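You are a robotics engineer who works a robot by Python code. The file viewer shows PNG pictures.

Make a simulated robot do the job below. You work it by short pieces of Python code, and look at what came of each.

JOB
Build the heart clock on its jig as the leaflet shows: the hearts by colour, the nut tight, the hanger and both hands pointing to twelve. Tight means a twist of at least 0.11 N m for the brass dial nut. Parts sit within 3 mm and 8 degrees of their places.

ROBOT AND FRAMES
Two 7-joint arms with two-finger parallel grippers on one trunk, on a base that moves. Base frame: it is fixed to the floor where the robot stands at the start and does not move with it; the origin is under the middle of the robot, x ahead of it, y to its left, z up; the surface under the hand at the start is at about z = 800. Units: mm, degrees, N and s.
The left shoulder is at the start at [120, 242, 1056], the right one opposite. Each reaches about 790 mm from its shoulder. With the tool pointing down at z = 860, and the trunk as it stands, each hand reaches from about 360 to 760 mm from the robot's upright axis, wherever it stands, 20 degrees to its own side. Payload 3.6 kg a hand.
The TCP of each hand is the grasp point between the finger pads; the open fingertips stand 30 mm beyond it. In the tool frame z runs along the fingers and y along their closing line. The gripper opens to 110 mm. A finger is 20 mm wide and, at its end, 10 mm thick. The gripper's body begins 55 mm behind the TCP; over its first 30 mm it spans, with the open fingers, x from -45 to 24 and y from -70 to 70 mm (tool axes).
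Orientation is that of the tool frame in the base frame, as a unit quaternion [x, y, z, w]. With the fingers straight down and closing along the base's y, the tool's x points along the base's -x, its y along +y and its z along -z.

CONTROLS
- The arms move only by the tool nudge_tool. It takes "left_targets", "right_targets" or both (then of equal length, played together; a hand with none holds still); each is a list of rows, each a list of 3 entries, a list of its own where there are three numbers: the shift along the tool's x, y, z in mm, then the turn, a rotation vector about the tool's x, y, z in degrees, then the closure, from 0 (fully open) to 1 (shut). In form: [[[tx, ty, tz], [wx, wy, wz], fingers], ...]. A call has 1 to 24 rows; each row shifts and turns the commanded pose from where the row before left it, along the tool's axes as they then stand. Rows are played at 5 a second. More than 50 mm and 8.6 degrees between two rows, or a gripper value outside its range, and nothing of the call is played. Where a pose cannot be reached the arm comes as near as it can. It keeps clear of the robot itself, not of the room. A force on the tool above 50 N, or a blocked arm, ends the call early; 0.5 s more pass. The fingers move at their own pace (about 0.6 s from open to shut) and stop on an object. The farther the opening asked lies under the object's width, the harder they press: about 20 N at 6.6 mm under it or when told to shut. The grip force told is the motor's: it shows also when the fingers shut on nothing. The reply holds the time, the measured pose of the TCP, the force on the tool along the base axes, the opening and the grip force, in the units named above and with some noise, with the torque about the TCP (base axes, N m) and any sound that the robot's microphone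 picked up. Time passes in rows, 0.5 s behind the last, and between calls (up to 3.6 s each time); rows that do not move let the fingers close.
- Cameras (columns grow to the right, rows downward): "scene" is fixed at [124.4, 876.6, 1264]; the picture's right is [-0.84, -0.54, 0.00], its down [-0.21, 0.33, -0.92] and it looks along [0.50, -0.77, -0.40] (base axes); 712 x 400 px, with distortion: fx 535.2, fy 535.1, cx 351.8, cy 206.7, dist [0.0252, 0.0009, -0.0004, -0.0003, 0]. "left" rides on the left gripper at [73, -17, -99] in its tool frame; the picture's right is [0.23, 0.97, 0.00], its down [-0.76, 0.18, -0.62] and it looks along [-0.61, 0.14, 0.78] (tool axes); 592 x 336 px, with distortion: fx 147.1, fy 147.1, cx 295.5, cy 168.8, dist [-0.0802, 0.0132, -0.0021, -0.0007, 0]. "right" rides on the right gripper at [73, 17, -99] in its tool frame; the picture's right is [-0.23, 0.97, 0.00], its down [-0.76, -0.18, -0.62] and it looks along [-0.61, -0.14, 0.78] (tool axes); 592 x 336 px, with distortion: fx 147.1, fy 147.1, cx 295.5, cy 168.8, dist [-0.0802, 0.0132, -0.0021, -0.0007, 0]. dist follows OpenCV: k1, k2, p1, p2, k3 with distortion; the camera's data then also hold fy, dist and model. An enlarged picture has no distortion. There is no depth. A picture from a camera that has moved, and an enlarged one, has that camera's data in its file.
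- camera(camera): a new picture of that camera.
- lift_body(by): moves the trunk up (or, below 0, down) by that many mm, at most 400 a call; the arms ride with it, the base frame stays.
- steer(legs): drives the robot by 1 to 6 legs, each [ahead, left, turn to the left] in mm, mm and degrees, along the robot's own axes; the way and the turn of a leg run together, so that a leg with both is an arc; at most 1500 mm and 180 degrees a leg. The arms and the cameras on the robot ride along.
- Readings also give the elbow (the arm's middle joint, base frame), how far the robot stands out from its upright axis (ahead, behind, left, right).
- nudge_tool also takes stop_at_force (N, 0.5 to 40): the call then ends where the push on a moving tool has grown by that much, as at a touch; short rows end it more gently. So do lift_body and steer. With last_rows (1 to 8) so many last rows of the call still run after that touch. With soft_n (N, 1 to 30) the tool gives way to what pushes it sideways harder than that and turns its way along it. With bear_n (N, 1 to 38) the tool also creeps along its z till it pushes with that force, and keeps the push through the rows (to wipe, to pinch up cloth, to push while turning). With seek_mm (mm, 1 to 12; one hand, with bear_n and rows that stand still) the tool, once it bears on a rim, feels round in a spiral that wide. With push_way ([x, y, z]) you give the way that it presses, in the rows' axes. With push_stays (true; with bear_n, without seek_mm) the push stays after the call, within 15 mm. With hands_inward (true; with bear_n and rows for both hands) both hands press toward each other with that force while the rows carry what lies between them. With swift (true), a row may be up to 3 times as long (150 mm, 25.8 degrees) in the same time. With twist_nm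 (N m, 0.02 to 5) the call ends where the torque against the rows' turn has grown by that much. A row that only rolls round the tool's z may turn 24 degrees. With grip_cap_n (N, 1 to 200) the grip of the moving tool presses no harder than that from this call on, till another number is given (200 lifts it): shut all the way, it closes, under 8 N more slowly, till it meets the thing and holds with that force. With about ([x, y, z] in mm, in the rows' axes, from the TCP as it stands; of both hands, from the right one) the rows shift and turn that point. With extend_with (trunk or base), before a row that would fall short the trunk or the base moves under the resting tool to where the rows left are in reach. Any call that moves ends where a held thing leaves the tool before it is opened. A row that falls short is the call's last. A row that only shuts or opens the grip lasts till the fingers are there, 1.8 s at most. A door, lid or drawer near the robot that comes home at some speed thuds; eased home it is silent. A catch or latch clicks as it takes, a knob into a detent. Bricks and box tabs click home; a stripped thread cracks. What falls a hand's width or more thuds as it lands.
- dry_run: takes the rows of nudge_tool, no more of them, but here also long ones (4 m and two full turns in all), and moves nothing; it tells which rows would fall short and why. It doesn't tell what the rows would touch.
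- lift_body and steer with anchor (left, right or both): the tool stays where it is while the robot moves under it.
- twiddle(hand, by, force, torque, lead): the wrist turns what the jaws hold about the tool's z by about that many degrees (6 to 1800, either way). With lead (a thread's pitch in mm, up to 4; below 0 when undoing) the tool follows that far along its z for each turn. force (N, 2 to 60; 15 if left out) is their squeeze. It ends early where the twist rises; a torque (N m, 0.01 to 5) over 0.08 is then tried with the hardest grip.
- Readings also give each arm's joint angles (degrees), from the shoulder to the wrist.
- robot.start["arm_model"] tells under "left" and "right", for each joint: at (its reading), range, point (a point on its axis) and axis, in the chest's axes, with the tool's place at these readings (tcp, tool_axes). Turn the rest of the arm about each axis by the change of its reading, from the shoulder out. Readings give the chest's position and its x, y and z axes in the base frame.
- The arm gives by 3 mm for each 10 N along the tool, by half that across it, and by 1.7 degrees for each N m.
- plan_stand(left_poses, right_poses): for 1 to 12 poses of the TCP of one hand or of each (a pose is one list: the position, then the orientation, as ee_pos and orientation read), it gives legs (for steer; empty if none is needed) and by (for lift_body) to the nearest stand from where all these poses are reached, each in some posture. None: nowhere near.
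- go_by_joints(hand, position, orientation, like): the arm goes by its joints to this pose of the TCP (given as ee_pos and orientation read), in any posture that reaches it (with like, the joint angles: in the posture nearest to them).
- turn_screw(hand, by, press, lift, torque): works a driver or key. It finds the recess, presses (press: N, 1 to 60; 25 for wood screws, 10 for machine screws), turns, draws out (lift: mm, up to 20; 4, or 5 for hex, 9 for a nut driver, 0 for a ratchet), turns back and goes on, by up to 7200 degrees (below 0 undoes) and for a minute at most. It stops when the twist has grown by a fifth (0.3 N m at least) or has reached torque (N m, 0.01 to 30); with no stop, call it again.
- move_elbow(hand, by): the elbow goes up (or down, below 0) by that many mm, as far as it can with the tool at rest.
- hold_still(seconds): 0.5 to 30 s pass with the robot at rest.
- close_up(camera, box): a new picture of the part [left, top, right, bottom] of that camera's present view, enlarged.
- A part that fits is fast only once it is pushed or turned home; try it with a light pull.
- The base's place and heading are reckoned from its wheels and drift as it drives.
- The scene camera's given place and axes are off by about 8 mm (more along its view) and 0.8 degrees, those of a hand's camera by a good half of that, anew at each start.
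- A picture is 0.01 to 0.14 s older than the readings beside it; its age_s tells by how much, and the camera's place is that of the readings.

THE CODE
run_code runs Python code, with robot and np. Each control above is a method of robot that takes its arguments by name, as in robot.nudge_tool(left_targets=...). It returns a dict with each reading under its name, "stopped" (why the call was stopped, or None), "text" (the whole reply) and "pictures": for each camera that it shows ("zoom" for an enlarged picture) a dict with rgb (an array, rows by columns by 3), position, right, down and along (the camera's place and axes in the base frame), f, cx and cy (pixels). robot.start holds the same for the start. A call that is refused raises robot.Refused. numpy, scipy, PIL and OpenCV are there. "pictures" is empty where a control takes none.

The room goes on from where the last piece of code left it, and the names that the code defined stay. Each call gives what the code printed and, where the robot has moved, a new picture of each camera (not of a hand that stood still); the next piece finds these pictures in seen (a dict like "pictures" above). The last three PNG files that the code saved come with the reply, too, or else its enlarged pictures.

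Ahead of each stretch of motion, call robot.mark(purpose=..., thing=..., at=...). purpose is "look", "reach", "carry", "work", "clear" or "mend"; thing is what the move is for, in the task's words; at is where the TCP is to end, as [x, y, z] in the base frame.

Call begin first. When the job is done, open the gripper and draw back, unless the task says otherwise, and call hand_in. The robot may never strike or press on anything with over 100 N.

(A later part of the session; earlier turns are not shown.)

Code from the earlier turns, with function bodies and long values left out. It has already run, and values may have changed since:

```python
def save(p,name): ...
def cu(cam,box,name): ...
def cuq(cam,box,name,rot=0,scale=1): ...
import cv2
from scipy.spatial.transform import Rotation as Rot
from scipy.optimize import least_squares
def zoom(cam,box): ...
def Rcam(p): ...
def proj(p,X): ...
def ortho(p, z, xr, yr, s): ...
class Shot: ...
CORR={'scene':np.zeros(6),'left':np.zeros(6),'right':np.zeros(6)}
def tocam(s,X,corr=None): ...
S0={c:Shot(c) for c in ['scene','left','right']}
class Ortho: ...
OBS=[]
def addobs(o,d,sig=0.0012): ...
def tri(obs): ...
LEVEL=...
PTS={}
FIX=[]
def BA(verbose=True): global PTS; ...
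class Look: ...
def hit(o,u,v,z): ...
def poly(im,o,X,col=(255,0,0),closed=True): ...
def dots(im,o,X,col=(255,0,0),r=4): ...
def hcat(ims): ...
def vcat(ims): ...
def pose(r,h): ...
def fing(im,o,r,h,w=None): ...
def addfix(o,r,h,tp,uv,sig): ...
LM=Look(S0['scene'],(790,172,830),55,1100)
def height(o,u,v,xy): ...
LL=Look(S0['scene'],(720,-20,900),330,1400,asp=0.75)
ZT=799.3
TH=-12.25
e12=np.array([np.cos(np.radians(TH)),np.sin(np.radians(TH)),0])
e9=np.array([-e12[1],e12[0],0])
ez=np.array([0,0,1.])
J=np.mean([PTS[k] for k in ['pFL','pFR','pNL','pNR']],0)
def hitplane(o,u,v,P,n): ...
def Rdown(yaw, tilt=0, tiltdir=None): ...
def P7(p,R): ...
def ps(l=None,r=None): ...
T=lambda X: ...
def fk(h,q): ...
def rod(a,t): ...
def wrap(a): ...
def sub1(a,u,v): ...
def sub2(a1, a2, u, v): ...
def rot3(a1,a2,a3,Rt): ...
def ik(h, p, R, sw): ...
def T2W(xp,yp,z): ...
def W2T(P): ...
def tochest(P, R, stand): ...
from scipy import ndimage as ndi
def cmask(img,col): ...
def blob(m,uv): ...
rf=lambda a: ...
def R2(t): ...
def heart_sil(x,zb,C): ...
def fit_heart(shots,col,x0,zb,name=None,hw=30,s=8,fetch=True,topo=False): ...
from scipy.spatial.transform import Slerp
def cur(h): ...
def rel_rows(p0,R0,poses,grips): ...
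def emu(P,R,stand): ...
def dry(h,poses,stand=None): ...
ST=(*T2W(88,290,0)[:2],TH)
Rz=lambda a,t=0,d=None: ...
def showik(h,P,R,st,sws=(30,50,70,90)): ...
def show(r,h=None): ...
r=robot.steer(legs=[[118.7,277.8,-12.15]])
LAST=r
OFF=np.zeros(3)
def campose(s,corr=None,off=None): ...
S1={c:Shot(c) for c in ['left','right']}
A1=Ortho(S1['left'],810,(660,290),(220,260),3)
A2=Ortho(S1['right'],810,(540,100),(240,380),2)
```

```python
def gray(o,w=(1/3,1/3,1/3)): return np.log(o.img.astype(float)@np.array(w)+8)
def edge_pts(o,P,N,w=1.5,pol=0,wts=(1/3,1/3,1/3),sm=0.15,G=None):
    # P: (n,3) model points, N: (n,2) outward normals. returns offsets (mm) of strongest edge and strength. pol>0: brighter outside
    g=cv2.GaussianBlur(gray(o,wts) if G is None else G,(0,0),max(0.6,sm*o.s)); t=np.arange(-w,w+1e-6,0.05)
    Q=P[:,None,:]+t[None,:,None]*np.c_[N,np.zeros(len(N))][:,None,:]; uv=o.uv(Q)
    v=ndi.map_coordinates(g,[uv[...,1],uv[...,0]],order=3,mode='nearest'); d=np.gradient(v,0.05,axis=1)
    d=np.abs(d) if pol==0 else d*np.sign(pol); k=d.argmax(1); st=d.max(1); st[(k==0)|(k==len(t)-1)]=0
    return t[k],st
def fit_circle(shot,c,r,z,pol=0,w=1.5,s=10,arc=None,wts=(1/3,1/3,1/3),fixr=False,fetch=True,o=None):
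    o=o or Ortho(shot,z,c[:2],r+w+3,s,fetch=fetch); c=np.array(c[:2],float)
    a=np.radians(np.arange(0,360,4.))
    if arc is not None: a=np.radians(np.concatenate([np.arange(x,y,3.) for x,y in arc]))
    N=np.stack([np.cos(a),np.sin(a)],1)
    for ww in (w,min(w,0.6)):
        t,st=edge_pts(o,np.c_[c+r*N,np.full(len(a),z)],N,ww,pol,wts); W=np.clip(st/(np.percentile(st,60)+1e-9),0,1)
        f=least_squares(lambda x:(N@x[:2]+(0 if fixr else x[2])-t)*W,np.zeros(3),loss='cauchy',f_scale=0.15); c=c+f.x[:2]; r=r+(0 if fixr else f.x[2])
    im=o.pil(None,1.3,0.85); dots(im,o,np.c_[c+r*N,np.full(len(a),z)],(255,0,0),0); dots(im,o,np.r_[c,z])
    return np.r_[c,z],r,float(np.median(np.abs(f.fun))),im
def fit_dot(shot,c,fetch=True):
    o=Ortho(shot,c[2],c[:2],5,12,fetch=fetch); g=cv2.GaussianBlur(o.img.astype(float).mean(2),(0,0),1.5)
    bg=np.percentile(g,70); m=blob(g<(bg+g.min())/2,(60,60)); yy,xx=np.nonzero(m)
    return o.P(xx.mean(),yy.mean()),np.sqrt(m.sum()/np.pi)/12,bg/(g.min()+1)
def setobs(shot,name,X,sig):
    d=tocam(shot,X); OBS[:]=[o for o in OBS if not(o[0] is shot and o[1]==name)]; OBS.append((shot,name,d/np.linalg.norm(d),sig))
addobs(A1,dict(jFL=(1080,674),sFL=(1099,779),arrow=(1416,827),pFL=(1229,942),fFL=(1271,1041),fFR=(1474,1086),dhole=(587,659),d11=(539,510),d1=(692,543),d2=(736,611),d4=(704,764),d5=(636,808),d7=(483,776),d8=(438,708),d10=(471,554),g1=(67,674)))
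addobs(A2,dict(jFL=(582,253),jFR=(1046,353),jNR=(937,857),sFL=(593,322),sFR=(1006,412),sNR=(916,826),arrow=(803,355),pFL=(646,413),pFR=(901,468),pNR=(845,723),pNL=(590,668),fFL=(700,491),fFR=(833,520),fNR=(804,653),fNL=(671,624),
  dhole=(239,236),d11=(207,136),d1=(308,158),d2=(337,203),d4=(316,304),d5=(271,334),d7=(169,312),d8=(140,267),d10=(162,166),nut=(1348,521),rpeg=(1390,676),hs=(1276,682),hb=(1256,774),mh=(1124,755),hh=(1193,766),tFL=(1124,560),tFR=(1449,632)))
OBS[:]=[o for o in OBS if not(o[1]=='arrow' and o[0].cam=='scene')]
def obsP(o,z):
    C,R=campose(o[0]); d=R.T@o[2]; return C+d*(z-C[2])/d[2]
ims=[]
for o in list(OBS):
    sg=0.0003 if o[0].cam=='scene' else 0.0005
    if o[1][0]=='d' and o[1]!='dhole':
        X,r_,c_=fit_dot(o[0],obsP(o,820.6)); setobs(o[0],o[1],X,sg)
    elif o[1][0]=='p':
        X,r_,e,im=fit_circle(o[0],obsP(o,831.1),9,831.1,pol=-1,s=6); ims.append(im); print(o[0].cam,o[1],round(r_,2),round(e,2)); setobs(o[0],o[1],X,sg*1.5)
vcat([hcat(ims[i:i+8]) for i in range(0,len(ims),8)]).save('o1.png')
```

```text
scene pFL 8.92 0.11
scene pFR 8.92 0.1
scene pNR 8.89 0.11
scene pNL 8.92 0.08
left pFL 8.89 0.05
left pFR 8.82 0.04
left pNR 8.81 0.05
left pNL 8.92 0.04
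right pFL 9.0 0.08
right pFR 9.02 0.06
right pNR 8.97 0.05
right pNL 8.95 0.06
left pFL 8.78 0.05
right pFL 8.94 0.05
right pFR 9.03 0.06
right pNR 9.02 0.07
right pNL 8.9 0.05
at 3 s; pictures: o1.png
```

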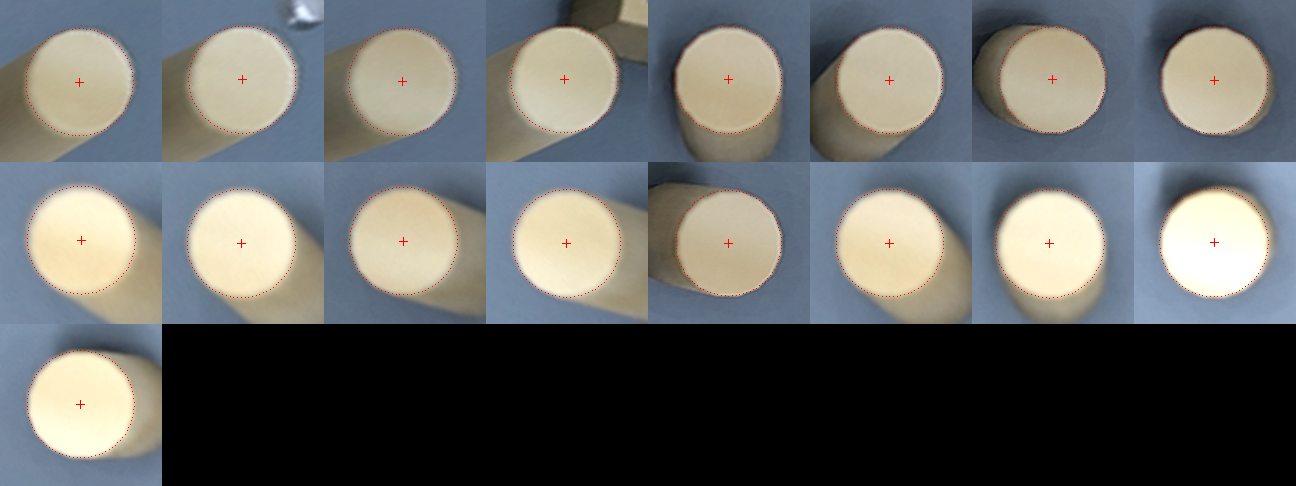

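```python
for s in list(S0.values())+list(S1.values()): s.dp=np.zeros(6)
def campose(s,corr=None,off=None,dp=None):
    c=(CORR[s.cam] if corr is None else corr)+(getattr(s,'dp',0) if dp is None else dp)
    C,R=s.pos+s.R.T@c[:3], Rot.from_rotvec(np.radians(c[3:])).as_matrix().T@s.R
    if getattr(s,'grp',1)==0 or s.cam=='scene':
        f=OFF if off is None else off
        Q=rod(ez,np.radians(f[2])); piv=np.array([500.,100,0]); C=Q@(C-piv)+piv+np.array([f[0],f[1],0]); R=R@Q.T
    return C,R
KNOWNZ={}
def BA(verbose=True):
    global PTS,OFF,SD
    cnt={}
    for o in OBS: cnt[o[1]]=cnt.get(o[1],0)+1
    names=sorted(n for n in cnt if cnt[n]>=2)
    obs=[o for o in OBS if o[1] in names]; idx={n:i for i,n in enumerate(names)}
    X0=np.array([PTS[n] if n in PTS else tri([(o[0],o[2]) for o in obs if o[1]==n]) for n in names])
    cams=['scene','left','right']
    pri={'scene':np.array([8,8,16,.8,.8,.8]),'left':np.array([4,4,8,.45,.45,.45]),'right':np.array([4,4,8,.45,.45,.45])}
    shots=list({id(o[0]):o[0] for o in obs+FIX}.values()); si={id(s):i for i,s in enumerate(shots)}; ns=len(shots); k0=21+6*ns
    oi=np.array([si[id(o[0])] for o in obs]); pi=np.array([idx[o[1]] for o in obs]); Dn=np.array([o[2] for o in obs]); sg=np.array([o[3] for o in obs])
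    dpri=np.array([[.25]*3+[.05]*3 if s.cam!='scene' else [.001]*6 for s in shots])
    def res(p,det=False):
        co={c:p[6*i:6*i+6] for i,c in enumerate(cams)}; off=p[18:21]; dp=p[21:k0].reshape(-1,6); X=p[k0:].reshape(-1,3)
        cp=[campose(s,co[s.cam],off,dp[i]) for i,s in enumerate(shots)]
        C=np.array([c[0] for c in cp]);R=np.array([c[1] for c in cp])
        q=np.einsum('nij,nj->ni',R[oi],X[pi]-C[oi]); r=list((q/np.linalg.norm(q,axis=1,keepdims=True)-Dn)/sg[:,None])
        for s,P,d,sgm in FIX:
            C_,R_=campose(s,co[s.cam],np.zeros(3) if getattr(s,'grp',1)==0 else off,np.zeros(6)); q=R_@(P-C_); r.append((q/np.linalg.norm(q)-d)/sgm)
        if det: return np.linalg.norm(np.array(r),axis=1)
        for L in LEVEL:
            z=np.array([X[idx[n],2] for n in L if n in idx])
            if len(z)>1: r.append((z-z.mean())/0.1)
        for n,(z,s_) in KNOWNZ.items(): r.append([(X[idx[n],2]-z)/s_])
        for c in cams: r.append(co[c]/pri[c])
        r.append(off/np.array([20,20,2])); r.append((dp/dpri).ravel())
        return np.concatenate(r)
    p0=np.concatenate([CORR[c] for c in cams]+[OFF]+[getattr(s,'dp',np.zeros(6)) for s in shots]+[X0.ravel()])
    sol=least_squares(res,p0,loss='soft_l1',f_scale=2.0,x_scale='jac')
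    for i,c in enumerate(cams): CORR[c]=sol.x[6*i:6*i+6].copy()
    OFF=sol.x[18:21].copy()
    for i,s in enumerate(shots): s.dp=sol.x[21+6*i:27+6*i].copy()
    PTS={n:sol.x[k0:].reshape(-1,3)[idx[n]] for n in names}
    e=res(sol.x,True); sd=np.sqrt(np.diag(np.linalg.inv(sol.jac.T@sol.jac))); SD={n:sd[k0:].reshape(-1,3)[idx[n]] for n in names}
    if verbose:
        print('rms',round(np.sqrt((e**2).mean()),2),[((obs+FIX)[i][0].cam,str((obs+FIX)[i][1]),float(round(e[i],1))) for i in np.argsort(-e)[:6]])
        for i,c in enumerate(cams): print(c,CORR[c],'+-',sd[6*i:6*i+6])
        print('off',OFF,sd[18:21]); print('dp',[(s.cam,s.dp) for s in shots[-5:]])
BA()
for n in PTS: print(n,PTS[n],SD[n])
ps_=np.array([robot.camera(camera='left')['pictures']['left']['position'] for i in range(6)]); print(ps_)
```

```text
rms 0.59 [('scene', 'fFL', 1.8), ('left', 'fFL', 1.6), ('right', 'jNR', 1.6), ('right', '[ 403.5 -148.4 1077.6]', 1.6), ('right', '[ 403.5 -258.4 1077.6]', 1.5), ('right', '[ 423.5 -148.4 1077.6]', 1.4)]
scene [-0.2  13.81 -0.07  0.12  0.56 -0.58] +- [1.84 1.42 1.73 0.09 0.12 0.08]
left [-2.59  4.16 -6.9  -0.01 -0.36 -0.01] +- [0.45 0.44 0.47 0.12 0.13 0.09]
right [ 2.95  0.17 -1.84 -0.03 -0.12  0.51] +- [0.4  0.39 0.57 0.11 0.09 0.09]
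off [-1.35  0.69  0.09] [0.53 0.53 0.06]
dp [('scene', array([ 0.,  0.,  0., -0.,  0.,  0.])), ('left', array([-0.19,  0.04, -0.07, -0.01, -0.01, -0.01])), ('right', array([ 0.14, -0.14,  0.18,  0.02, -0.05, -0.04])), ('left', array([ 0.04, -0.03, -0.  ,  0.01, -0.  ,  0.01])), ('right', array([-0.03,  0.35, -0.37, -0.04,  0.06,  0.05]))]
arrow [603.5   78.55 810.03] [0.69 0.58 0.69]
d1 [696.05 319.3  820.6 ] [0.66 0.59 0.68]
d10 [692.46 390.93 820.6 ] [0.7  0.67 0.68]
d11 [706.75 368.84 820.59] [0.7  0.65 0.68]
d2 [674.03 305.01 820.61] [0.63 0.56 0.67]
d4 [624.44 315.61 820.63] [0.61 0.54 0.67]
d5 [610.17 337.67 820.63] [0.62 0.55 0.67]
d7 [620.76 387.24 820.63] [0.67 0.62 0.68]
d8 [642.85 401.53 820.62] [0.69 0.65 0.68]
dhole [658.33 353.25 820.6 ] [0.71 0.67 0.68]
fFL [533.15 129.09 816.37] [0.63 0.54 0.64]
fFR [518.91  63.64 816.39] [0.65 0.57 0.65]
fNL [468.07 143.28 816.39] [0.62 0.59 0.65]
fNR [453.75  77.99 816.38] [0.65 0.61 0.65]
g1 [653.93 521.37 820.11] [0.93 0.89 0.85]
g2 [493.9  556.48 820.09] [1.04 0.94 0.85]
hb [ 393.22 -145.21  816.31] [0.89 0.82 0.97]
hh [ 398.04 -113.13  820.24] [0.85 0.78 0.94]
hs [ 438.67 -155.17  816.71] [0.89 0.8  0.93]
jFL [654.83 189.92 810.01] [0.68 0.57 0.68]
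jFR [604.13 -43.05 810.01] [0.84 0.7  0.69]
jNL [402.47 245.19 810.02] [0.75 0.78 0.69]
jNR [351.44  11.68 810.01] [0.78 0.79 0.68]
mh [403.33 -79.28 820.28] [0.8  0.74 0.86]
mt [474.99 -95.48 815.67] [0.85 0.74 0.89]
nut [ 520.6  -196.81  805.95] [1.   0.87 1.03]
pFL [567.29 150.74 831.1 ] [0.57 0.47 0.59]
pFR [540.71  29.75 831.1 ] [0.64 0.51 0.59]
pNL [446.22 177.43 831.11] [0.58 0.56 0.59]
pNR [419.63  56.42 831.11] [0.63 0.59 0.59]
rpeg [ 441.71 -210.46  818.16] [0.97 0.9  1.02]
sFL [619.72 184.13 811.29] [0.65 0.55 0.66]
sFR [573.99 -22.59 811.29] [0.79 0.68 0.67]
sNL [412.73 229.81 811.3 ] [0.69 0.7  0.66]
sNR [366.96  22.75 811.3 ] [0.75 0.74 0.66]
tFL [500.79 -83.39 805.91] [0.82 0.69 0.88]
tFR [ 463.68 -248.26  805.91] [1.05 0.95 0.89]
[[ 599.1  323.  1177.4]
 [ 599.1  323.  1177.4]
 [ 599.1  323.  1177.4]
 [ 599.1  323.  1177.4]
 [ 599.1  323.  1177.4]
 [ 599.1  323.  1177.4]]
at 3 s; pictures: none, as the robot has not moved
```

```python
def upd():
    global J,TH,e12,e9
    J=np.mean([PTS[k] for k in ['pFL','pFR','pNL','pNR']],0)
    a=PTS['pFL']+PTS['pFR']-PTS['pNL']-PTS['pNR']; b=PTS['pFL']+PTS['pNL']-PTS['pFR']-PTS['pNR']
    TH=(np.degrees(np.arctan2(a[1],a[0]))+np.degrees(np.arctan2(b[1],b[0]))-90)/2
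    e12=np.array([np.cos(np.radians(TH)),np.sin(np.radians(TH)),0]); e9=np.array([-e12[1],e12[0],0])
    print('J',J,W2T(J),'TH',TH)
upd()
def rect_pts(hx,hy,n=24,m=3):
    t=np.linspace(-1,1,n);P=[];N=[]
    for nx,ny in [(1,0),(0,1),(-1,0),(0,-1)]:
        for u in t:
            P.append((nx*hx,u*(hy-m)) if nx else (u*(hx-m),ny*hy)); N.append((nx,ny))
    return np.array(P,float),np.array(N,float)
P,N=rect_pts(29,29)
o=Ortho(S1['right'],816.4,J[:2],42,10)
for hx,pol in ((29,1),(33,-1)):
    P,N=rect_pts(hx,hx); t,st=edge_pts(o,np.c_[P@R2(TH).T+J[:2],np.full(len(P),816.4)],N@R2(TH).T,1.5,pol); print(hx,[round(float(np.median(x)),2) for x in t.reshape(4,-1)])
im1=o.pil(10,1.3)
cs=[hit(LM,*a,ZT) for a in ((191,792),(498,984),(945,850))]; print(cs,[W2T(c) for c in cs]); M0=(cs[0]+cs[2])/2; print(M0,W2T(M0))
bl=hit(LL,592,856,ZT); tl=hitplane(LL,358,194,bl,e9); print(W2T(bl),W2T(tl))
Ssc=Shot('scene'); p,R=cur('left'); im2=Look(Ssc,p+ez*90,130,840).pil(1.3)
hcat([im1,im2]).save('o1.png')

def dense(wps):
    # wps: list of dict(p,R,g,r=blend radius,v=speed cap on the way to it)
    P=[np.array(w['p'],float) for w in wps]; n=len(P); pts=[];par=[]
    L=[np.linalg.norm(P[i+1]-P[i]) for i in range(n-1)]
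    rr=[(0,0)]+[(min(wps[i].get('r',40),L[i-1]*(0.5 if i>1 else 0.9)),min(wps[i].get('r',40),L[i]*(0.5 if i<n-2 else 0.9))) for i in range(1,n-1)]+[(0,0)]
    for i in range(n-1):
        Li=max(L[i],1e-9); a=rr[i][1]/Li; b=1-rr[i+1][0]/Li
        for u in np.linspace(a,b,60): pts.append(P[i]+u*(P[i+1]-P[i])); par.append(i+u)
        if i<n-2:
            c=rr[i+1][1]/max(L[i+1],1e-9); A=P[i]+b*(P[i+1]-P[i]); B=P[i+1]+c*(P[i+2]-P[i+1])
            for u in np.linspace(0,1,40)[1:-1]:
                pts.append((1-u)**2*A+2*u*(1-u)*P[i+1]+u*u*B); par.append((1-u)**2*(i+b)+2*u*(1-u)*(i+1)+u*u*(i+1+c))
    return np.array(pts),np.clip(np.array(par),0,n-1)
def timing(wps,vmax=230,wmax=40,acc=450):
    pts,par=dense(wps); n=len(wps)
    sl=Slerp(np.arange(n),Rot.from_matrix([w['R'] for w in wps])); Q=sl(par)
    dl=np.linalg.norm(np.diff(pts,axis=0),axis=1); da=np.degrees((Q[:-1].inv()*Q[1:]).magnitude())
    ds=np.maximum(np.maximum(dl,da*vmax/wmax),1e-7); cap=np.array([wps[min(n-1,int(np.floor(q))+1)].get('v',vmax) for q in par],float)
    v=np.minimum(cap,vmax); v[0]=v[-1]=0
    for i in range(1,len(v)): v[i]=min(v[i],np.sqrt(v[i-1]**2+2*acc*ds[i-1]))
    for i in range(len(v)-2,-1,-1): v[i]=min(v[i],np.sqrt(v[i+1]**2+2*acc*ds[i]))
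    t=np.r_[0,np.cumsum(2*ds/np.maximum(v[1:]+v[:-1],1e-3))]
    return t,pts,par,sl
def sample(wps,nrows=None,**kw):
    t,pts,par,sl=timing(wps,**kw); n=nrows or max(1,int(np.ceil(t[-1]/0.2-0.05)))
    tt=np.linspace(0,t[-1],n+1)[1:]; pr=np.interp(tt,t,par)
    Ps=np.stack([np.interp(tt,t,pts[:,k]) for k in range(3)],1); Rs=sl(pr).as_matrix()
    g=np.interp(pr,np.arange(len(wps)),[w['g'] for w in wps])
    return list(zip(Ps,Rs)),list(g)
GRIP={'left':0.0,'right':0.0}
CMD={h:cur(h) for h in ['left','right']}
def G(w): return float(np.clip(1-w/110.,0,1))
def W(p,R=None,g=None,**kw): return dict(p=np.array(p,float),R=R,g=g,**kw)
def mkrows(h,wps,start=None,nrows=None,**kw):
    p,R=start or cur(h); ws=[dict(p=p,R=R,g=GRIP[h])]
    for w in wps:
        w=dict(w)
        if w['R'] is None: w['R']=ws[-1]['R']
        if w['g'] is None: w['g']=ws[-1]['g']
        ws.append(w)
    poses,g=sample(ws,nrows,**kw); return rel_rows(p,R,poses,g),poses
def zrow(g): return [[0.,0.,0.],[0.,0.,0.],float(g)]
def play(rows,dry_=False,quiet=False,**kw):
    global LAST
    n=max(len(v) for v in rows.values())
    rows={h:v+[zrow(v[-1][2])]*(n-len(v)) for h,v in rows.items()}
    if dry_:
        r=robot.dry_run(**{h+'_targets':v for h,v in rows.items()}); print(n,'rows:',r['text']); return r
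    r=robot.nudge_tool(**{h+'_targets':v for h,v in rows.items()},**kw); LAST=r
    for h in rows: GRIP[h]=rows[h][-1][2]
    if not quiet:
        extra={k:v for k,v in r.items() if not k.startswith(('left_','right_')) and k not in ('text','pictures','stopped','time_s','trunk travel left (down, up)','robot x, y, heading','stands out','chest position','chest axes')}
        print(f'[{n} rows] t={r["time_s"]} stopped={r["stopped"]}',extra)
        for h in rows:
            p,R=cur(h); print('  ',h,'T',W2T(p),'ypr',ypr(R),'F',r[h+'_force'],'M',r[h+'_ft_torque'],'w',r[h+'_grip_width'],'gf',r[h+'_grip_force'],'q',np.round(r[h+'_joint angles']).astype(int).tolist())
    return r
def ypr(R):
    Q=Rot.from_matrix(R@Rdown(0).T); a=Q.as_euler('ZYX',degrees=True); return np.array([wrap(a[0]-TH),-a[1],a[2]])
def go(left=None,right=None,dry_=False,tail=0,gen={},**kw):
    rows={h:mkrows(h,w,**gen)[0] for h,w in (('left',left),('right',right)) if w}
    if tail: rows={h:v+[zrow(v[-1][2])]*tail for h,v in rows.items()}
    return play(rows,dry_,**kw)
print(W2T(cur('left')[0]),W2T(cur('right')[0]),ypr(Rz(5,10)))
```

```text
J [493.46 103.58 831.1 ] [459.68 207.2  831.1 ] TH -12.408149553073855
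29 [-0.9, -1.05, -0.7, -0.2]
33 [0.8, 0.78, 0.65, 0.75]
[array([820.86, 190.27, 799.3 ]), array([767.14, 201.44, 799.3 ]), array([755.87, 148.1 , 799.3 ])] [array([760.8 , 362.21, 799.3 ]), array([705.94, 361.57, 799.3 ]), array([706.39, 307.06, 799.3 ])]
[788.36 169.19 799.3 ] [733.6  334.64 799.3 ]
[632.22 269.68 799.3 ] [ 779.71  269.68 1063.95]
[ 589.59  462.49 1078.5 ] [ 499.49   93.92 1107.  ] [ 5. 10.  0.]
at 3 s; pictures: o1.png
```

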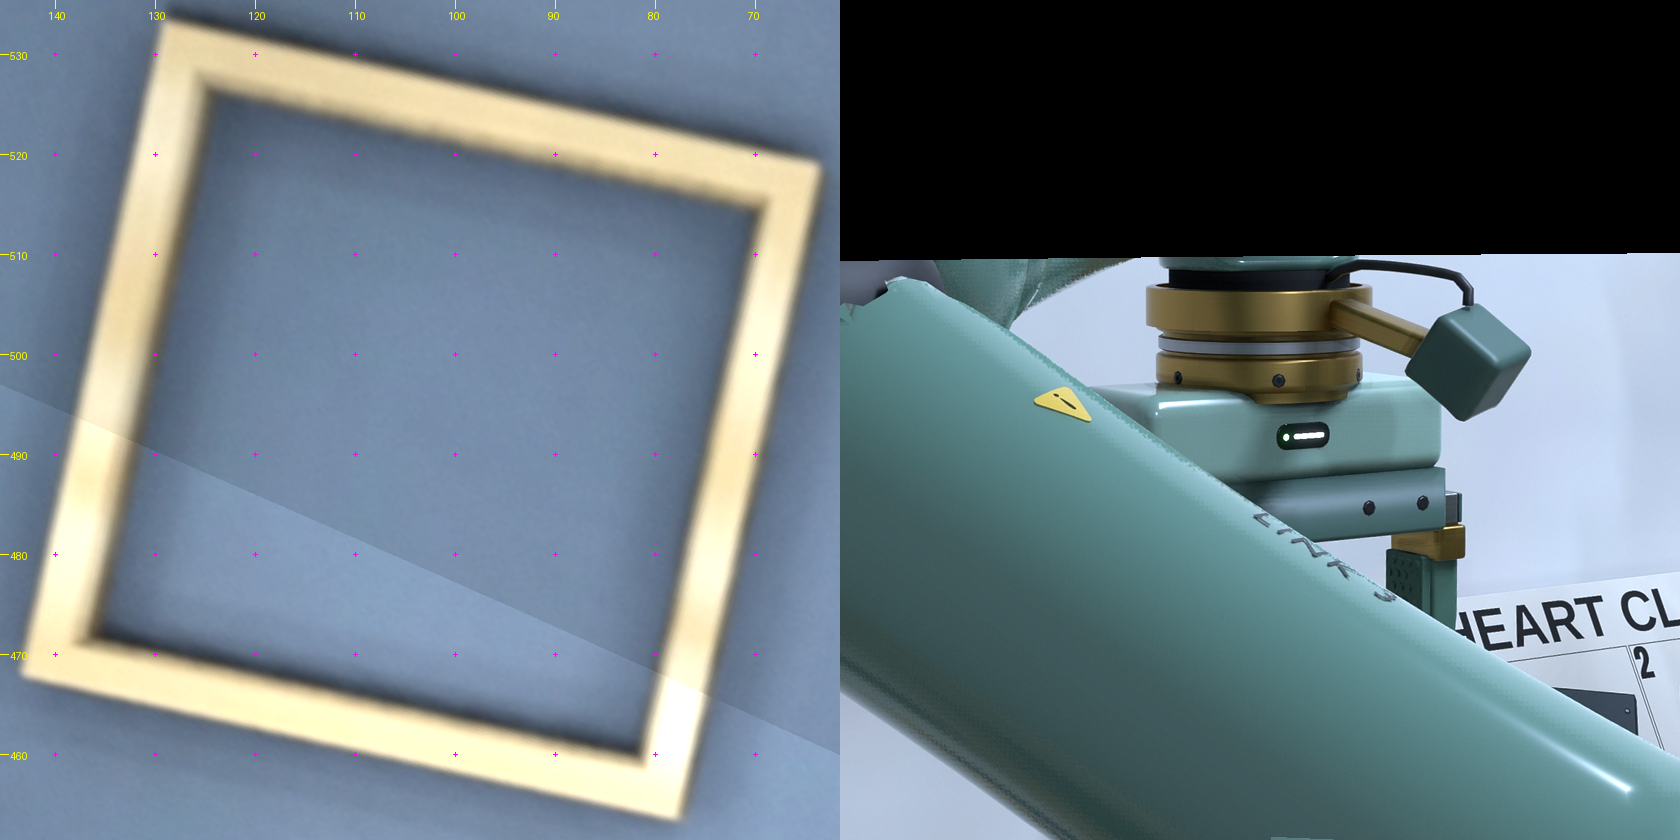

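```python
def gray(o,w=(1/3,1/3,1/3)): return o.img.astype(float)@np.array(w)
def tip2tcp(F,R): return np.array(F,float)-30*R[:,2]
RM=Rz(0,10); FM=T2W(733.6,334.6,ZT+9.3)
RHg=Rz(0,-10); print(W2T(PTS['hb']),W2T(PTS['hs']))
FH=PTS['hb']+e12*28; FH[2]=814.4-0.6
wl=[W(tip2tcp(FM,RM)+ez*110-e12*45+e9*30,RM,G(74),r=60),W(tip2tcp(FM,RM)+ez*32,RM,G(74))]
wr=[W(tip2tcp(FH,RHg)+ez*110+e12*30+e9*20,RHg,G(22),r=60),W(tip2tcp(FH,RHg)+ez*28,RHg,G(22))]
go(wl,wr,dry_=True)
```

```text
[415.24 -57.32 816.31] [461.76 -57.29 816.71]
9 rows: every row is in reach
at 3 s; pictures: scene
```

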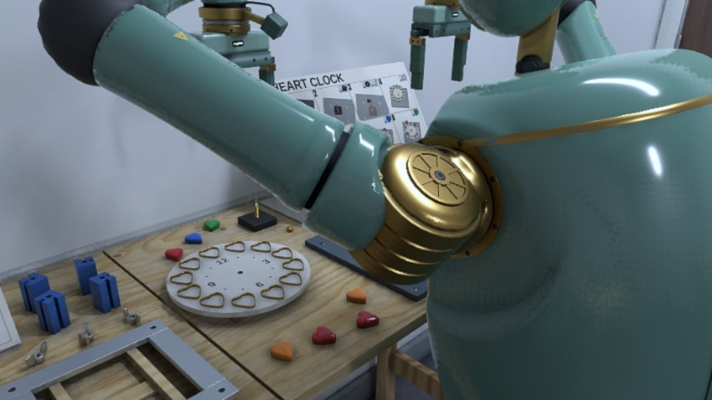

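```python
robot.mark(purpose='reach',thing='clock movement (left hand) and hanger (right hand)',at=wl[-1]['p'].tolist())
r=go(wl,wr)
print(W2T(wl[-1]['p']),W2T(wr[-1]['p']),r['chest position'])
S2={c:Shot(c) for c in ['left','right']}
Ortho(S2['left'],814,(775,200),(90,110),6).pil(20,1.4,0.8).save('o1.png')
Ortho(S2['right'],816.3,(440,-150),(80,110),6.5).pil(20,1.3,0.8).save('o2.png')
```

```text
[9 rows] t=5.6 stopped=None {"left joints allow a turn about the tool's z of": [270.0, -110.0], "right joints allow a turn about the tool's z of": [340.0, 0.0]}
   left T [726.92 331.64 871.3 ] ypr [0.07 9.9  0.15] F [0.0, -0.5, 0.0] M [0.01, 0.01, -0.03] w 74.4 gf 0.2 q [109, 9, -94, 66, 116, -99, 88]
   right T [448.25 -58.55 870.9 ] ypr [-0.15 -9.94  0.06] F [-0.1, -0.7, -0.6] M [0.01, -0.01, 0.02] w 21.6 gf 0.0 q [120, 84, -104, 133, -121, 117, -170]
[728.39 334.6  870.14] [448.45 -57.32 871.34] [243.3, 244.9, 1061.6]
at 6 s; pictures: scene, right, left, o1.png, o2.png
```

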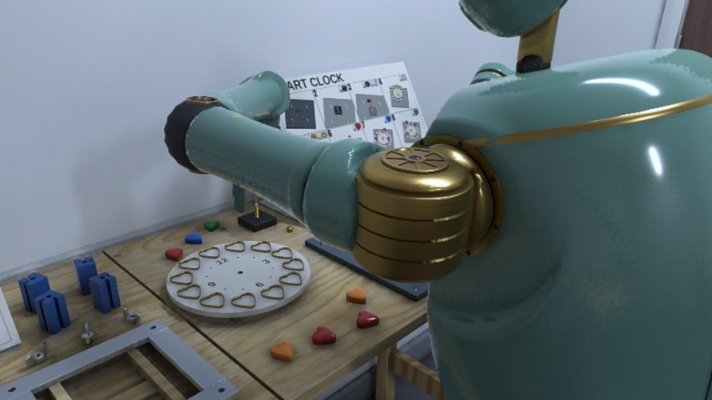

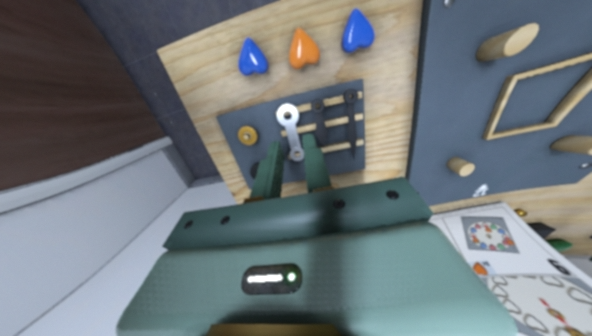

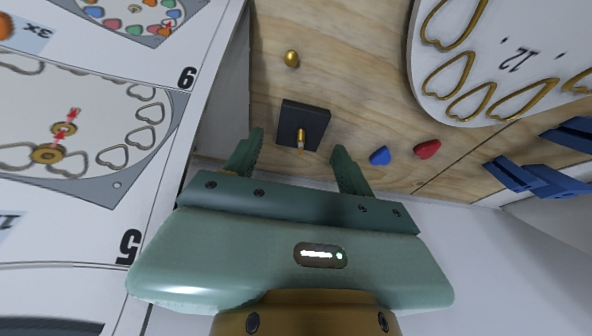

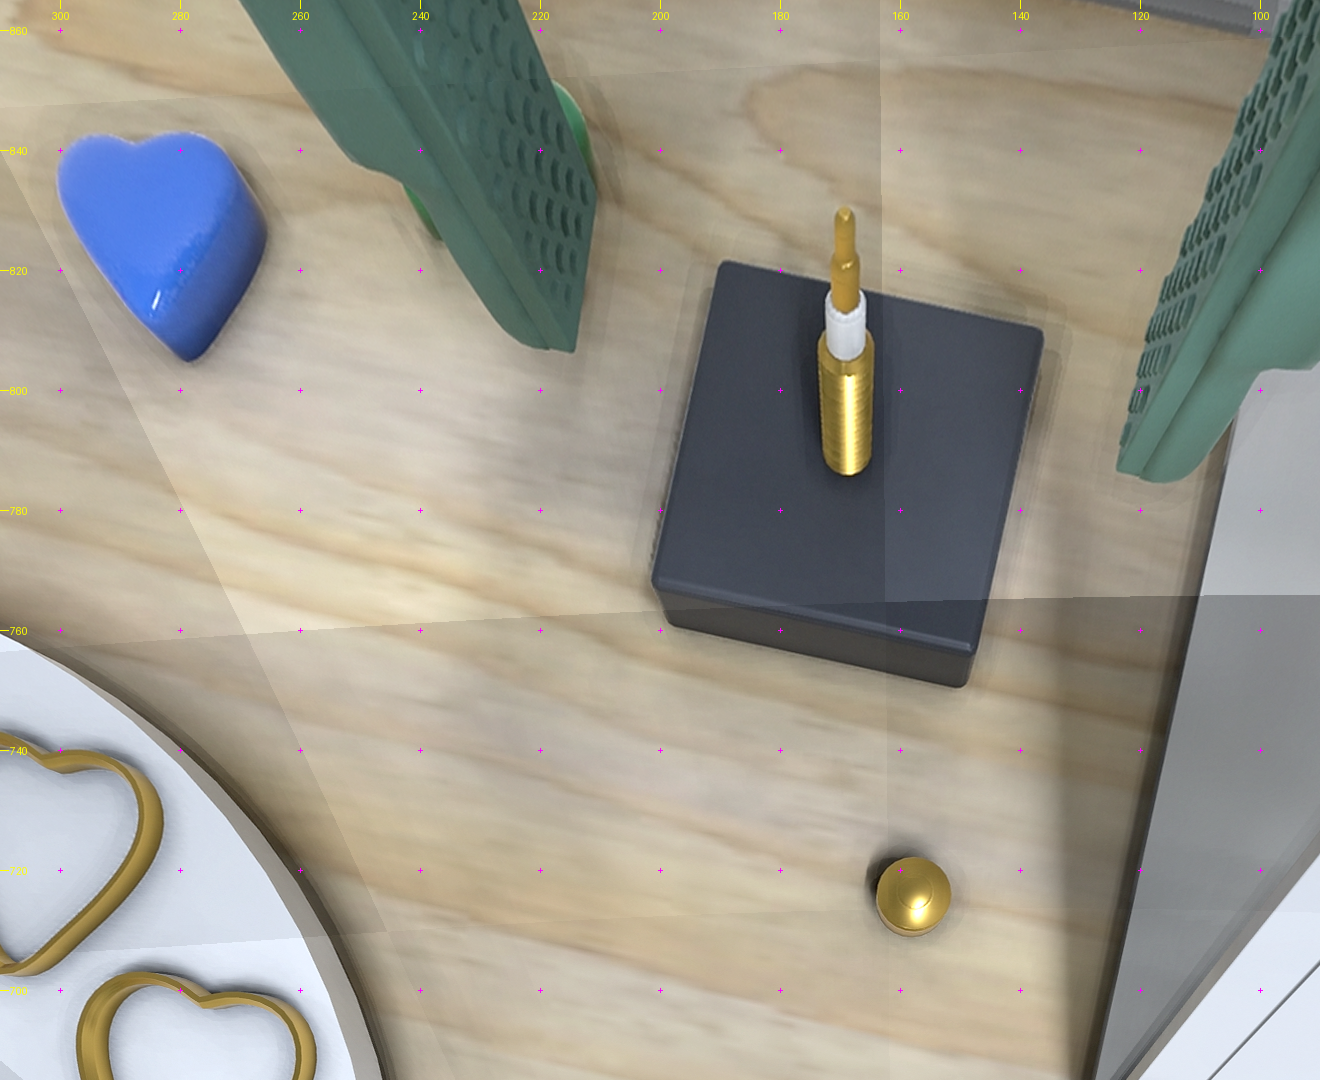

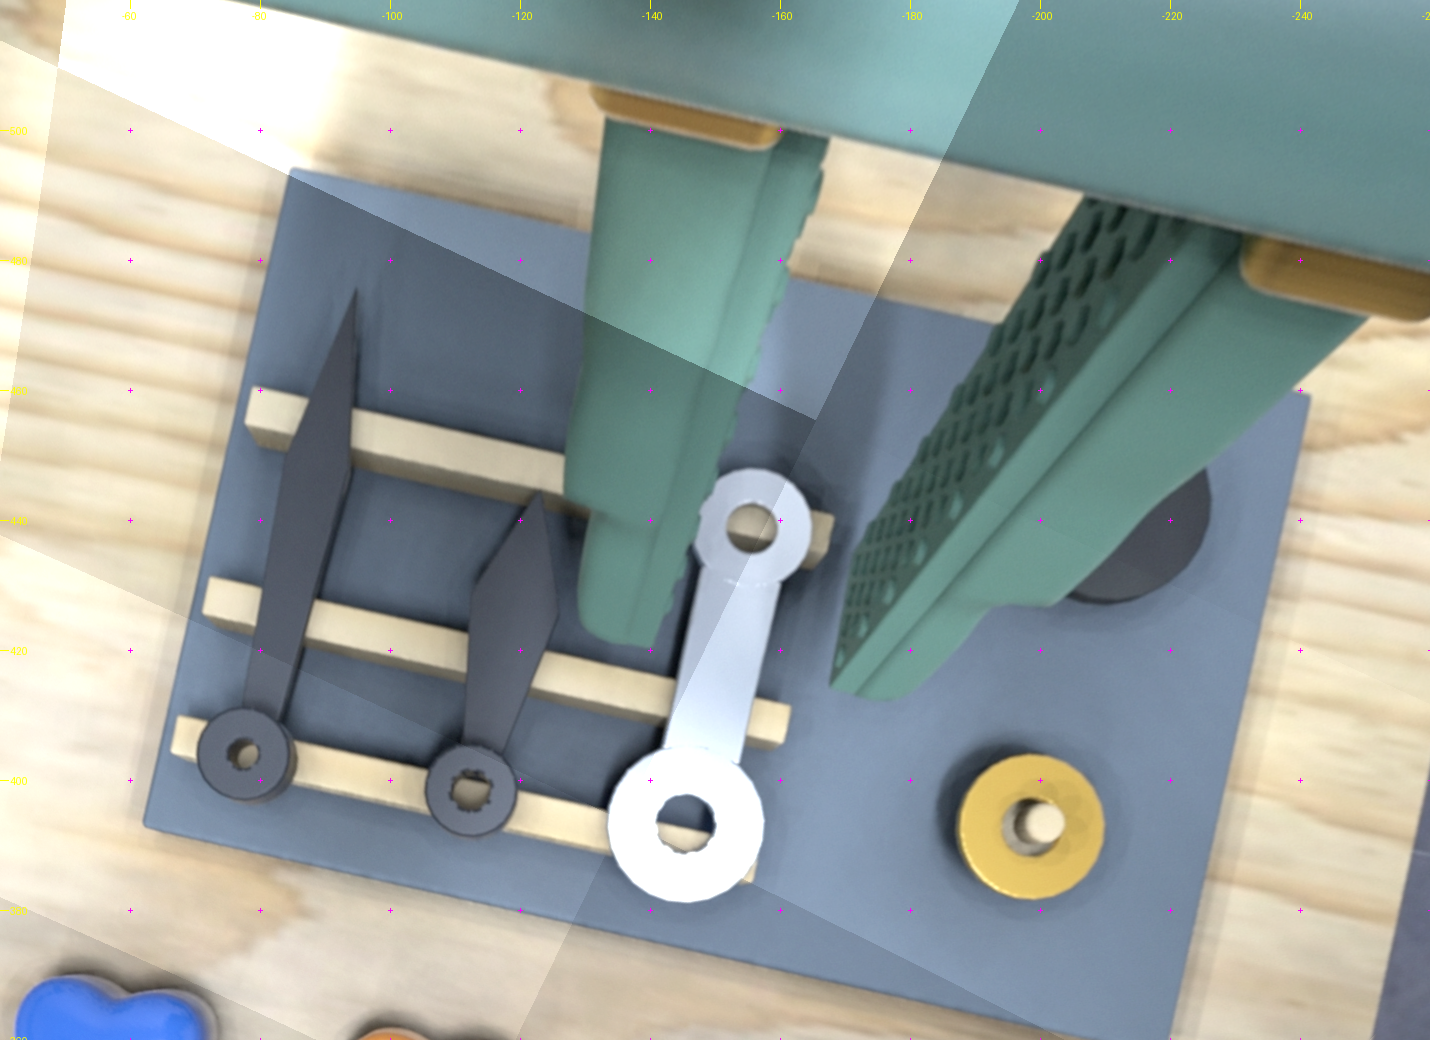

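```python
MOUNT={}
for h in ['left','right']:
    ms=[]
    for rr in (robot.start,r):
        p,R=pose(rr,h); pc=rr['pictures'][h]; ms.append((R.T@(np.array(pc['position'])-p),Rcam(pc)@R)); print(h,ms[-1][0],ms[-1][1].ravel().round(4).tolist())
    print(S2[h].pos,r['pictures'][h]['position'],S2[h].r['text'],r['pictures'][h]['age_s'])
def autoobs(shot,dots_=(),pegs=(),circles={},save=None,sig=0.0006):
    ims=[]
    for n in dots_:
        X,r_,c_=fit_dot(shot,PTS[n]); print(n,X-PTS[n],round(r_,2),round(c_,1))
        if 0.9<r_<2.2 and c_>1.8: setobs(shot,n,X,sig)
    for n in pegs:
        X,r_,e,im=fit_circle(shot,PTS[n],9,PTS[n][2],pol=-1,s=8); ims.append(im); print(n,X-PTS[n],round(r_,2),round(e,2))
        if abs(r_-8.9)<0.35 and e<0.15: setobs(shot,n,X,sig*1.5)
    for n,(rad,pol) in circles.items():
        X,r_,e,im=fit_circle(shot,PTS[n],rad,PTS[n][2],pol=pol,s=8); ims.append(im); print(n,X-PTS[n],round(r_,2),round(e,2))
        if e<0.15: setobs(shot,n,X,sig*1.5)
    return ims
ims=autoobs(S2['left'],['d11','d1'])
PTS['bw']=np.array([392.8,-198.3,815.5])
ims+=autoobs(S2['right'],pegs=['pFR','pNR'],circles=dict(hb=(12,-1),hs=(9,-1),mh=(7,1),hh=(7,1),bw=(11,-1)))
for s in (S0['right'],S1['right']): ims+=autoobs(s,circles=dict(hb=(12,-1),hs=(9,-1),bw=(11,-1)))
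ims+=autoobs(S0['scene'],circles=dict(hb=(12,-1),hs=(9,-1),bw=(11,-1)),sig=0.0004)
vcat([hcat(ims[i:i+6]) for i in range(0,len(ims),6)]).save('o1.png')
```

```text
left [ 72.67 -17.35 -98.3 ] [0.2301, 0.9732, -0.0004, -0.7625, 0.1801, -0.6215, -0.6047, 0.1433, 0.7834]
Traceback (most recent call last):
  File "code29", line 6, in <module>
    p,R=pose(rr,h); pc=rr['pictures'][h]; ms.append((R.T@(np.array(pc['position'])-p),Rcam(pc)@R)); print(h,ms[-1][0],ms[-1][1].ravel().round(4).tolist())
                       ~~~~~~~~~~~~~~^^^
KeyError: 'left'
at 6 s; pictures: none, as the robot has not moved
```

```python
for h in ['left','right']:
    for rr,pc in ((robot.start,robot.start['pictures'][h]),(LAST,seen[h]),(LAST,S2[h].p)):
        p,R=pose(rr,h); print(h,R.T@(np.array(pc['position'])-p),(Rcam(pc)@R).ravel().round(4).tolist())
    print(S2[h].r['text'])
def autoobs(shot,dots_=(),pegs=(),circles={},save=None,sig=0.0006):
    ims=[]
    for n in dots_:
        X,r_,c_=fit_dot(shot,PTS[n]); print(n,X-PTS[n],round(r_,2),round(c_,1))
        if 0.9<r_<2.2 and c_>1.8: setobs(shot,n,X,sig)
    for n in pegs:
        X,r_,e,im=fit_circle(shot,PTS[n],9,PTS[n][2],pol=-1,s=8); ims.append(im); print(n,X-PTS[n],round(r_,2),round(e,2))
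        if abs(r_-8.9)<0.35 and e<0.15: setobs(shot,n,X,sig*1.5)
    for n,(rad,pol) in circles.items():
        X,r_,e,im=fit_circle(shot,PTS[n],rad,PTS[n][2],pol=pol,s=8); ims.append(im); print(n,X-PTS[n],round(r_,2),round(e,2))
        if e<0.15: setobs(shot,n,X,sig*1.5)
    return ims
ims=autoobs(S2['left'],['d11','d1'])
PTS['bw']=np.array([392.8,-198.3,815.5])
ims+=autoobs(S2['right'],pegs=['pFR','pNR'],circles=dict(hb=(12,-1),hs=(9,-1),mh=(7,1),hh=(7,1),bw=(11,-1)))
for s in (S0['right'],S1['right']): ims+=autoobs(s,circles=dict(hb=(12,-1),hs=(9,-1),bw=(11,-1)))
ims+=autoobs(S0['scene'],circles=dict(hb=(12,-1),hs=(9,-1),bw=(11,-1)),sig=0.0004)
vcat([hcat(ims[i:i+6]) for i in range(0,len(ims),6)]).save('o1.png')
```

```text
left [ 72.67 -17.35 -98.3 ] [0.2301, 0.9732, -0.0004, -0.7625, 0.1801, -0.6215, -0.6047, 0.1433, 0.7834]
left [  73.06  -16.58 -100.  ] [0.2289, 0.9734, 0.0027, -0.762, 0.1809, -0.6218, -0.6058, 0.1403, 0.7831]
left [  73.06  -16.58 -100.  ] [0.2289, 0.9734, 0.0027, -0.762, 0.1809, -0.6218, -0.6058, 0.1403, 0.7831]
taken
right [ 71.8  16.1 -98.3] [-0.2259, 0.9741, -0.0005, -0.7622, -0.1771, -0.6227, -0.6066, -0.1403, 0.7825]
right [ 72.84  17.74 -99.1 ] [-0.2257, 0.9742, -0.0012, -0.7626, -0.1775, -0.6221, -0.6063, -0.1395, 0.7829]
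right [ 72.84  17.74 -99.1 ] [-0.2257, 0.9742, -0.0012, -0.7626, -0.1775, -0.6221, -0.6063, -0.1395, 0.7829]
taken
d11 [-0.24  1.2   0.  ] 1.55 5.6
d1 [-0.13  0.96  0.  ] 1.57 5.2
pFR [0.89 1.5  0.  ] 8.95 0.08
pNR [-0.09  1.79  0.  ] 8.95 0.05
hb [ 0.08 -0.21  0.  ] 11.95 0.04
hs [-0.04 -0.41  0.  ] 9.14 0.02
mh [0.18 0.18 0.  ] 7.65 0.09
hh [-0.12  0.44  0.  ] 7.11 0.02
bw [ 0.14 -0.76  0.  ] 11.15 0.01
hb [ 0.01 -0.18  0.  ] 12.06 0.05
hs [-0.5  -0.44  0.  ] 9.15 0.03
bw [-0.18 -0.03  0.  ] 10.99 0.05
hb [0.16 0.05 0.  ] 12.1 0.03
hs [-0.51  0.07  0.  ] 9.2 0.04
bw [-0.13  0.14  0.  ] 11.12 0.04
hb [ 0.31 -0.44  0.  ] 12.04 0.05
hs [-0.56  0.45  0.  ] 9.03 0.04
bw [ 0.37 -1.03  0.  ] 11.05 0.06
at 6 s; pictures: o1.png
```

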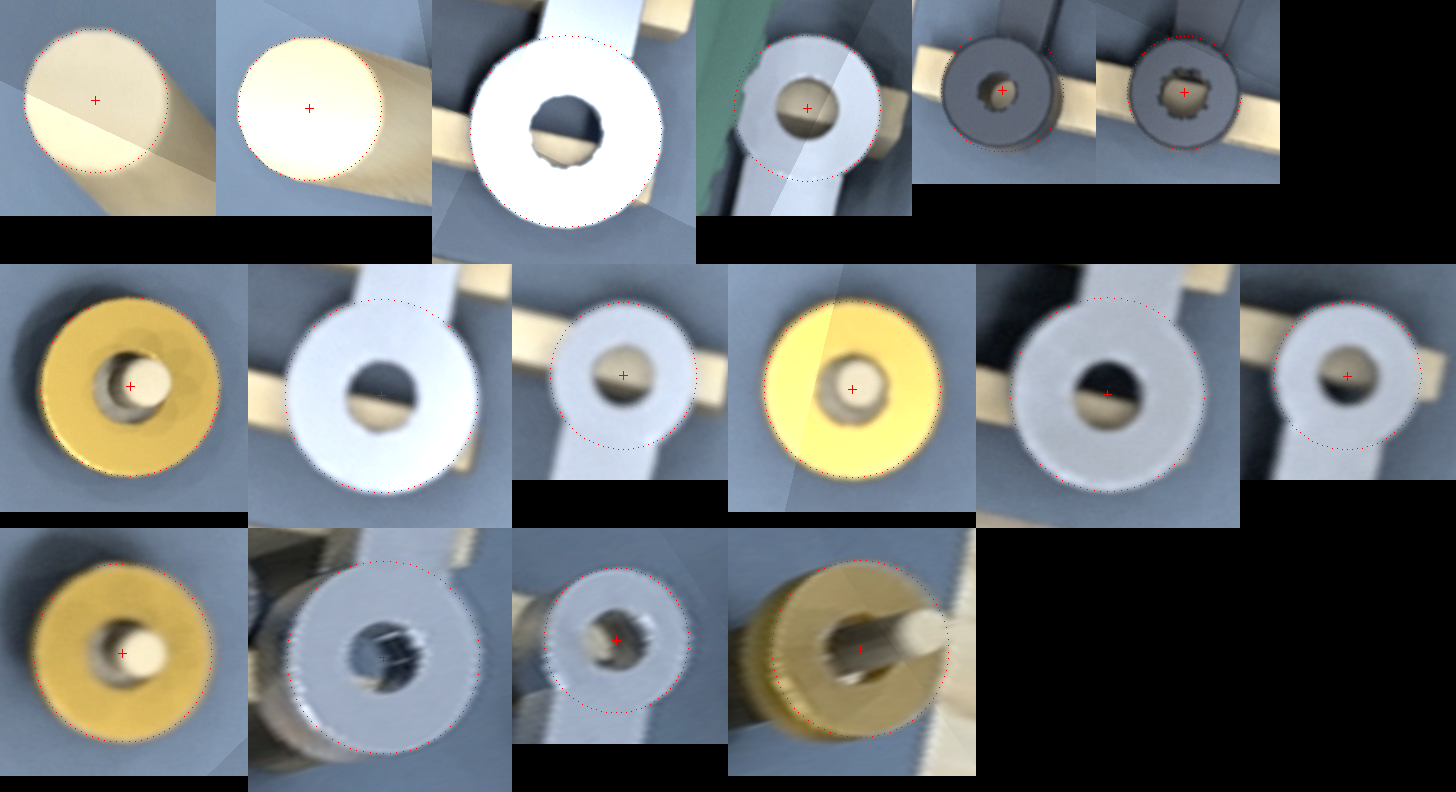

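```python
OBS[:]=[o for o in OBS if not((o[0] is S2['right'] and o[1]=='mh') or (o[0] is S0['scene'] and o[1]=='bw'))]
LEVEL.append(['hb','hs']); LEVEL.append(['mh','hh'])
# shaft tip and movement corners
o=Ortho(S2['left'],814,(775,200),(90,110),6)
addobs(o,dict(tip=(845,214)),0.0015); addobs(LM,dict(tip=(566,300)),0.0004)
BA(); upd()
for n in ['hb','hs','bw','hh','mh','tip','dhole','pFL','jFL']: print(n,PTS[n],W2T(PTS[n]),SD[n])
def fit_rect(shot,x0,hx,z,zb=None,pol=1,w=1.5,s=8,sides=(0,1,2,3),show_=True):
    # box silhouette: far/side edges at top z, edges that face the camera at the bottom zb
    o=Ortho(shot,z,x0[:2],hx*1.42+8,s); P,N=rect_pts(hx,hx); x=np.array(x0,float); C=campose(shot)[0]
    keep=np.isin(np.arange(len(P))//24,sides); P=P[keep];N=N[keep]
    for ww in (w,0.7):
        Pw=P@R2(x[2]).T+x[:2]; Nw=N@R2(x[2]).T; f=((C[:2]-Pw)*Nw).sum(1)>0
        Z=np.where(f&(zb is not None),zb or z,z); t,st=edge_pts(o,np.c_[Pw,Z],Nw,ww,pol); Wt=np.clip(st/np.percentile(st,60),0,1)
        Jm=np.c_[Nw,np.radians(1)*(P[:,0]*N[:,1]-P[:,1]*N[:,0]),np.ones(len(P))]
        ff=least_squares(lambda d:(Jm@d-t)*Wt,np.zeros(4),loss='cauchy',f_scale=0.15); x=x+ff.x[:3]
    im=o.pil(None,1.4,0.8); dots(im,o,np.c_[P@R2(x[2]).T+x[:2],Z],(255,0,0),1)
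    return x,hx+ff.x[3],float(np.median(np.abs(ff.fun))),im
ims=[]
for s in (S2['left'],S0['scene']):
    x,hx,e,im=fit_rect(s,[M0[0],M0[1],TH],28,ZT+14.6,ZT+0.4); print(x,W2T(np.r_[x[:2],0]),hx,e); ims.append(im)
hcat(ims).save('o1.png')
```

```text
rms 0.59 [('right', '[ 403.5 -148.4 1077.6]', 1.9), ('scene', 'fFL', 1.7), ('left', 'fFL', 1.7), ('right', 'jNR', 1.6), ('right', '[ 423.5 -148.4 1077.6]', 1.5), ('right', '[ 403.5 -258.4 1077.6]', 1.5)]
scene [-0.19 13.93  1.53  0.17  0.57 -0.56] +- [1.54 1.32 1.28 0.08 0.1  0.07]
left [-2.52  3.97 -6.9  -0.04 -0.43 -0.02] +- [0.41 0.37 0.43 0.1  0.11 0.07]
right [ 3.25  0.18 -1.42 -0.03 -0.15  0.53] +- [0.38 0.36 0.52 0.09 0.08 0.07]
off [-1.36  0.95  0.11] [0.38 0.41 0.05]
dp [('right', array([ 0.19, -0.09,  0.1 ,  0.02, -0.02, -0.03])), ('left', array([ 0.03, -0.05, -0.04,  0.02,  0.  , -0.  ])), ('right', array([-0.03,  0.52, -0.77, -0.04,  0.07,  0.02])), ('left', array([-0.08, -0.12,  0.04,  0.01, -0.01,  0.  ])), ('right', array([ 0.14, -0.07,  0.29, -0.  , -0.01,  0.03]))]
J [493.54 103.61 831.77] [459.69 207.36 831.77] TH -12.423281565166235
hb [ 393.55 -144.96  817.12] [415.52 -56.9  817.12] [0.41 0.45 0.7 ]
hs [ 438.55 -155.14  817.13] [461.65 -57.16 817.13] [0.44 0.44 0.7 ]
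bw [ 393.01 -197.76  816.99] [ 426.35 -108.58  816.99] [0.46 0.6  1.06]
hh [ 398.18 -112.59  821.03] [413.07 -24.29 821.03] [0.39 0.42 0.68]
mh [403.58 -78.96 821.02] [411.11   9.71 821.02] [0.45 0.51 0.68]
tip [788.92 168.58 856.71] [734.18 334.36 856.71] [0.84 0.42 0.84]
dhole [658.17 352.84 821.2 ] [566.85 486.17 821.2 ] [0.61 0.6  0.51]
pFL [567.25 150.67 831.76] [521.56 269.18 831.76] [0.39 0.38 0.47]
jFL [654.66 189.77 810.7 ] [598.51 326.16 810.7 ] [0.51 0.51 0.57]
[788.73 168.38 -12.27] [734.04 334.12   0.  ] 27.765835283509595 0.02595288023864114
[788.86 168.65 -12.18] [734.11 334.41   0.  ] 27.838272512309928 0.025898625341076092
at 6 s; pictures: o1.png
```

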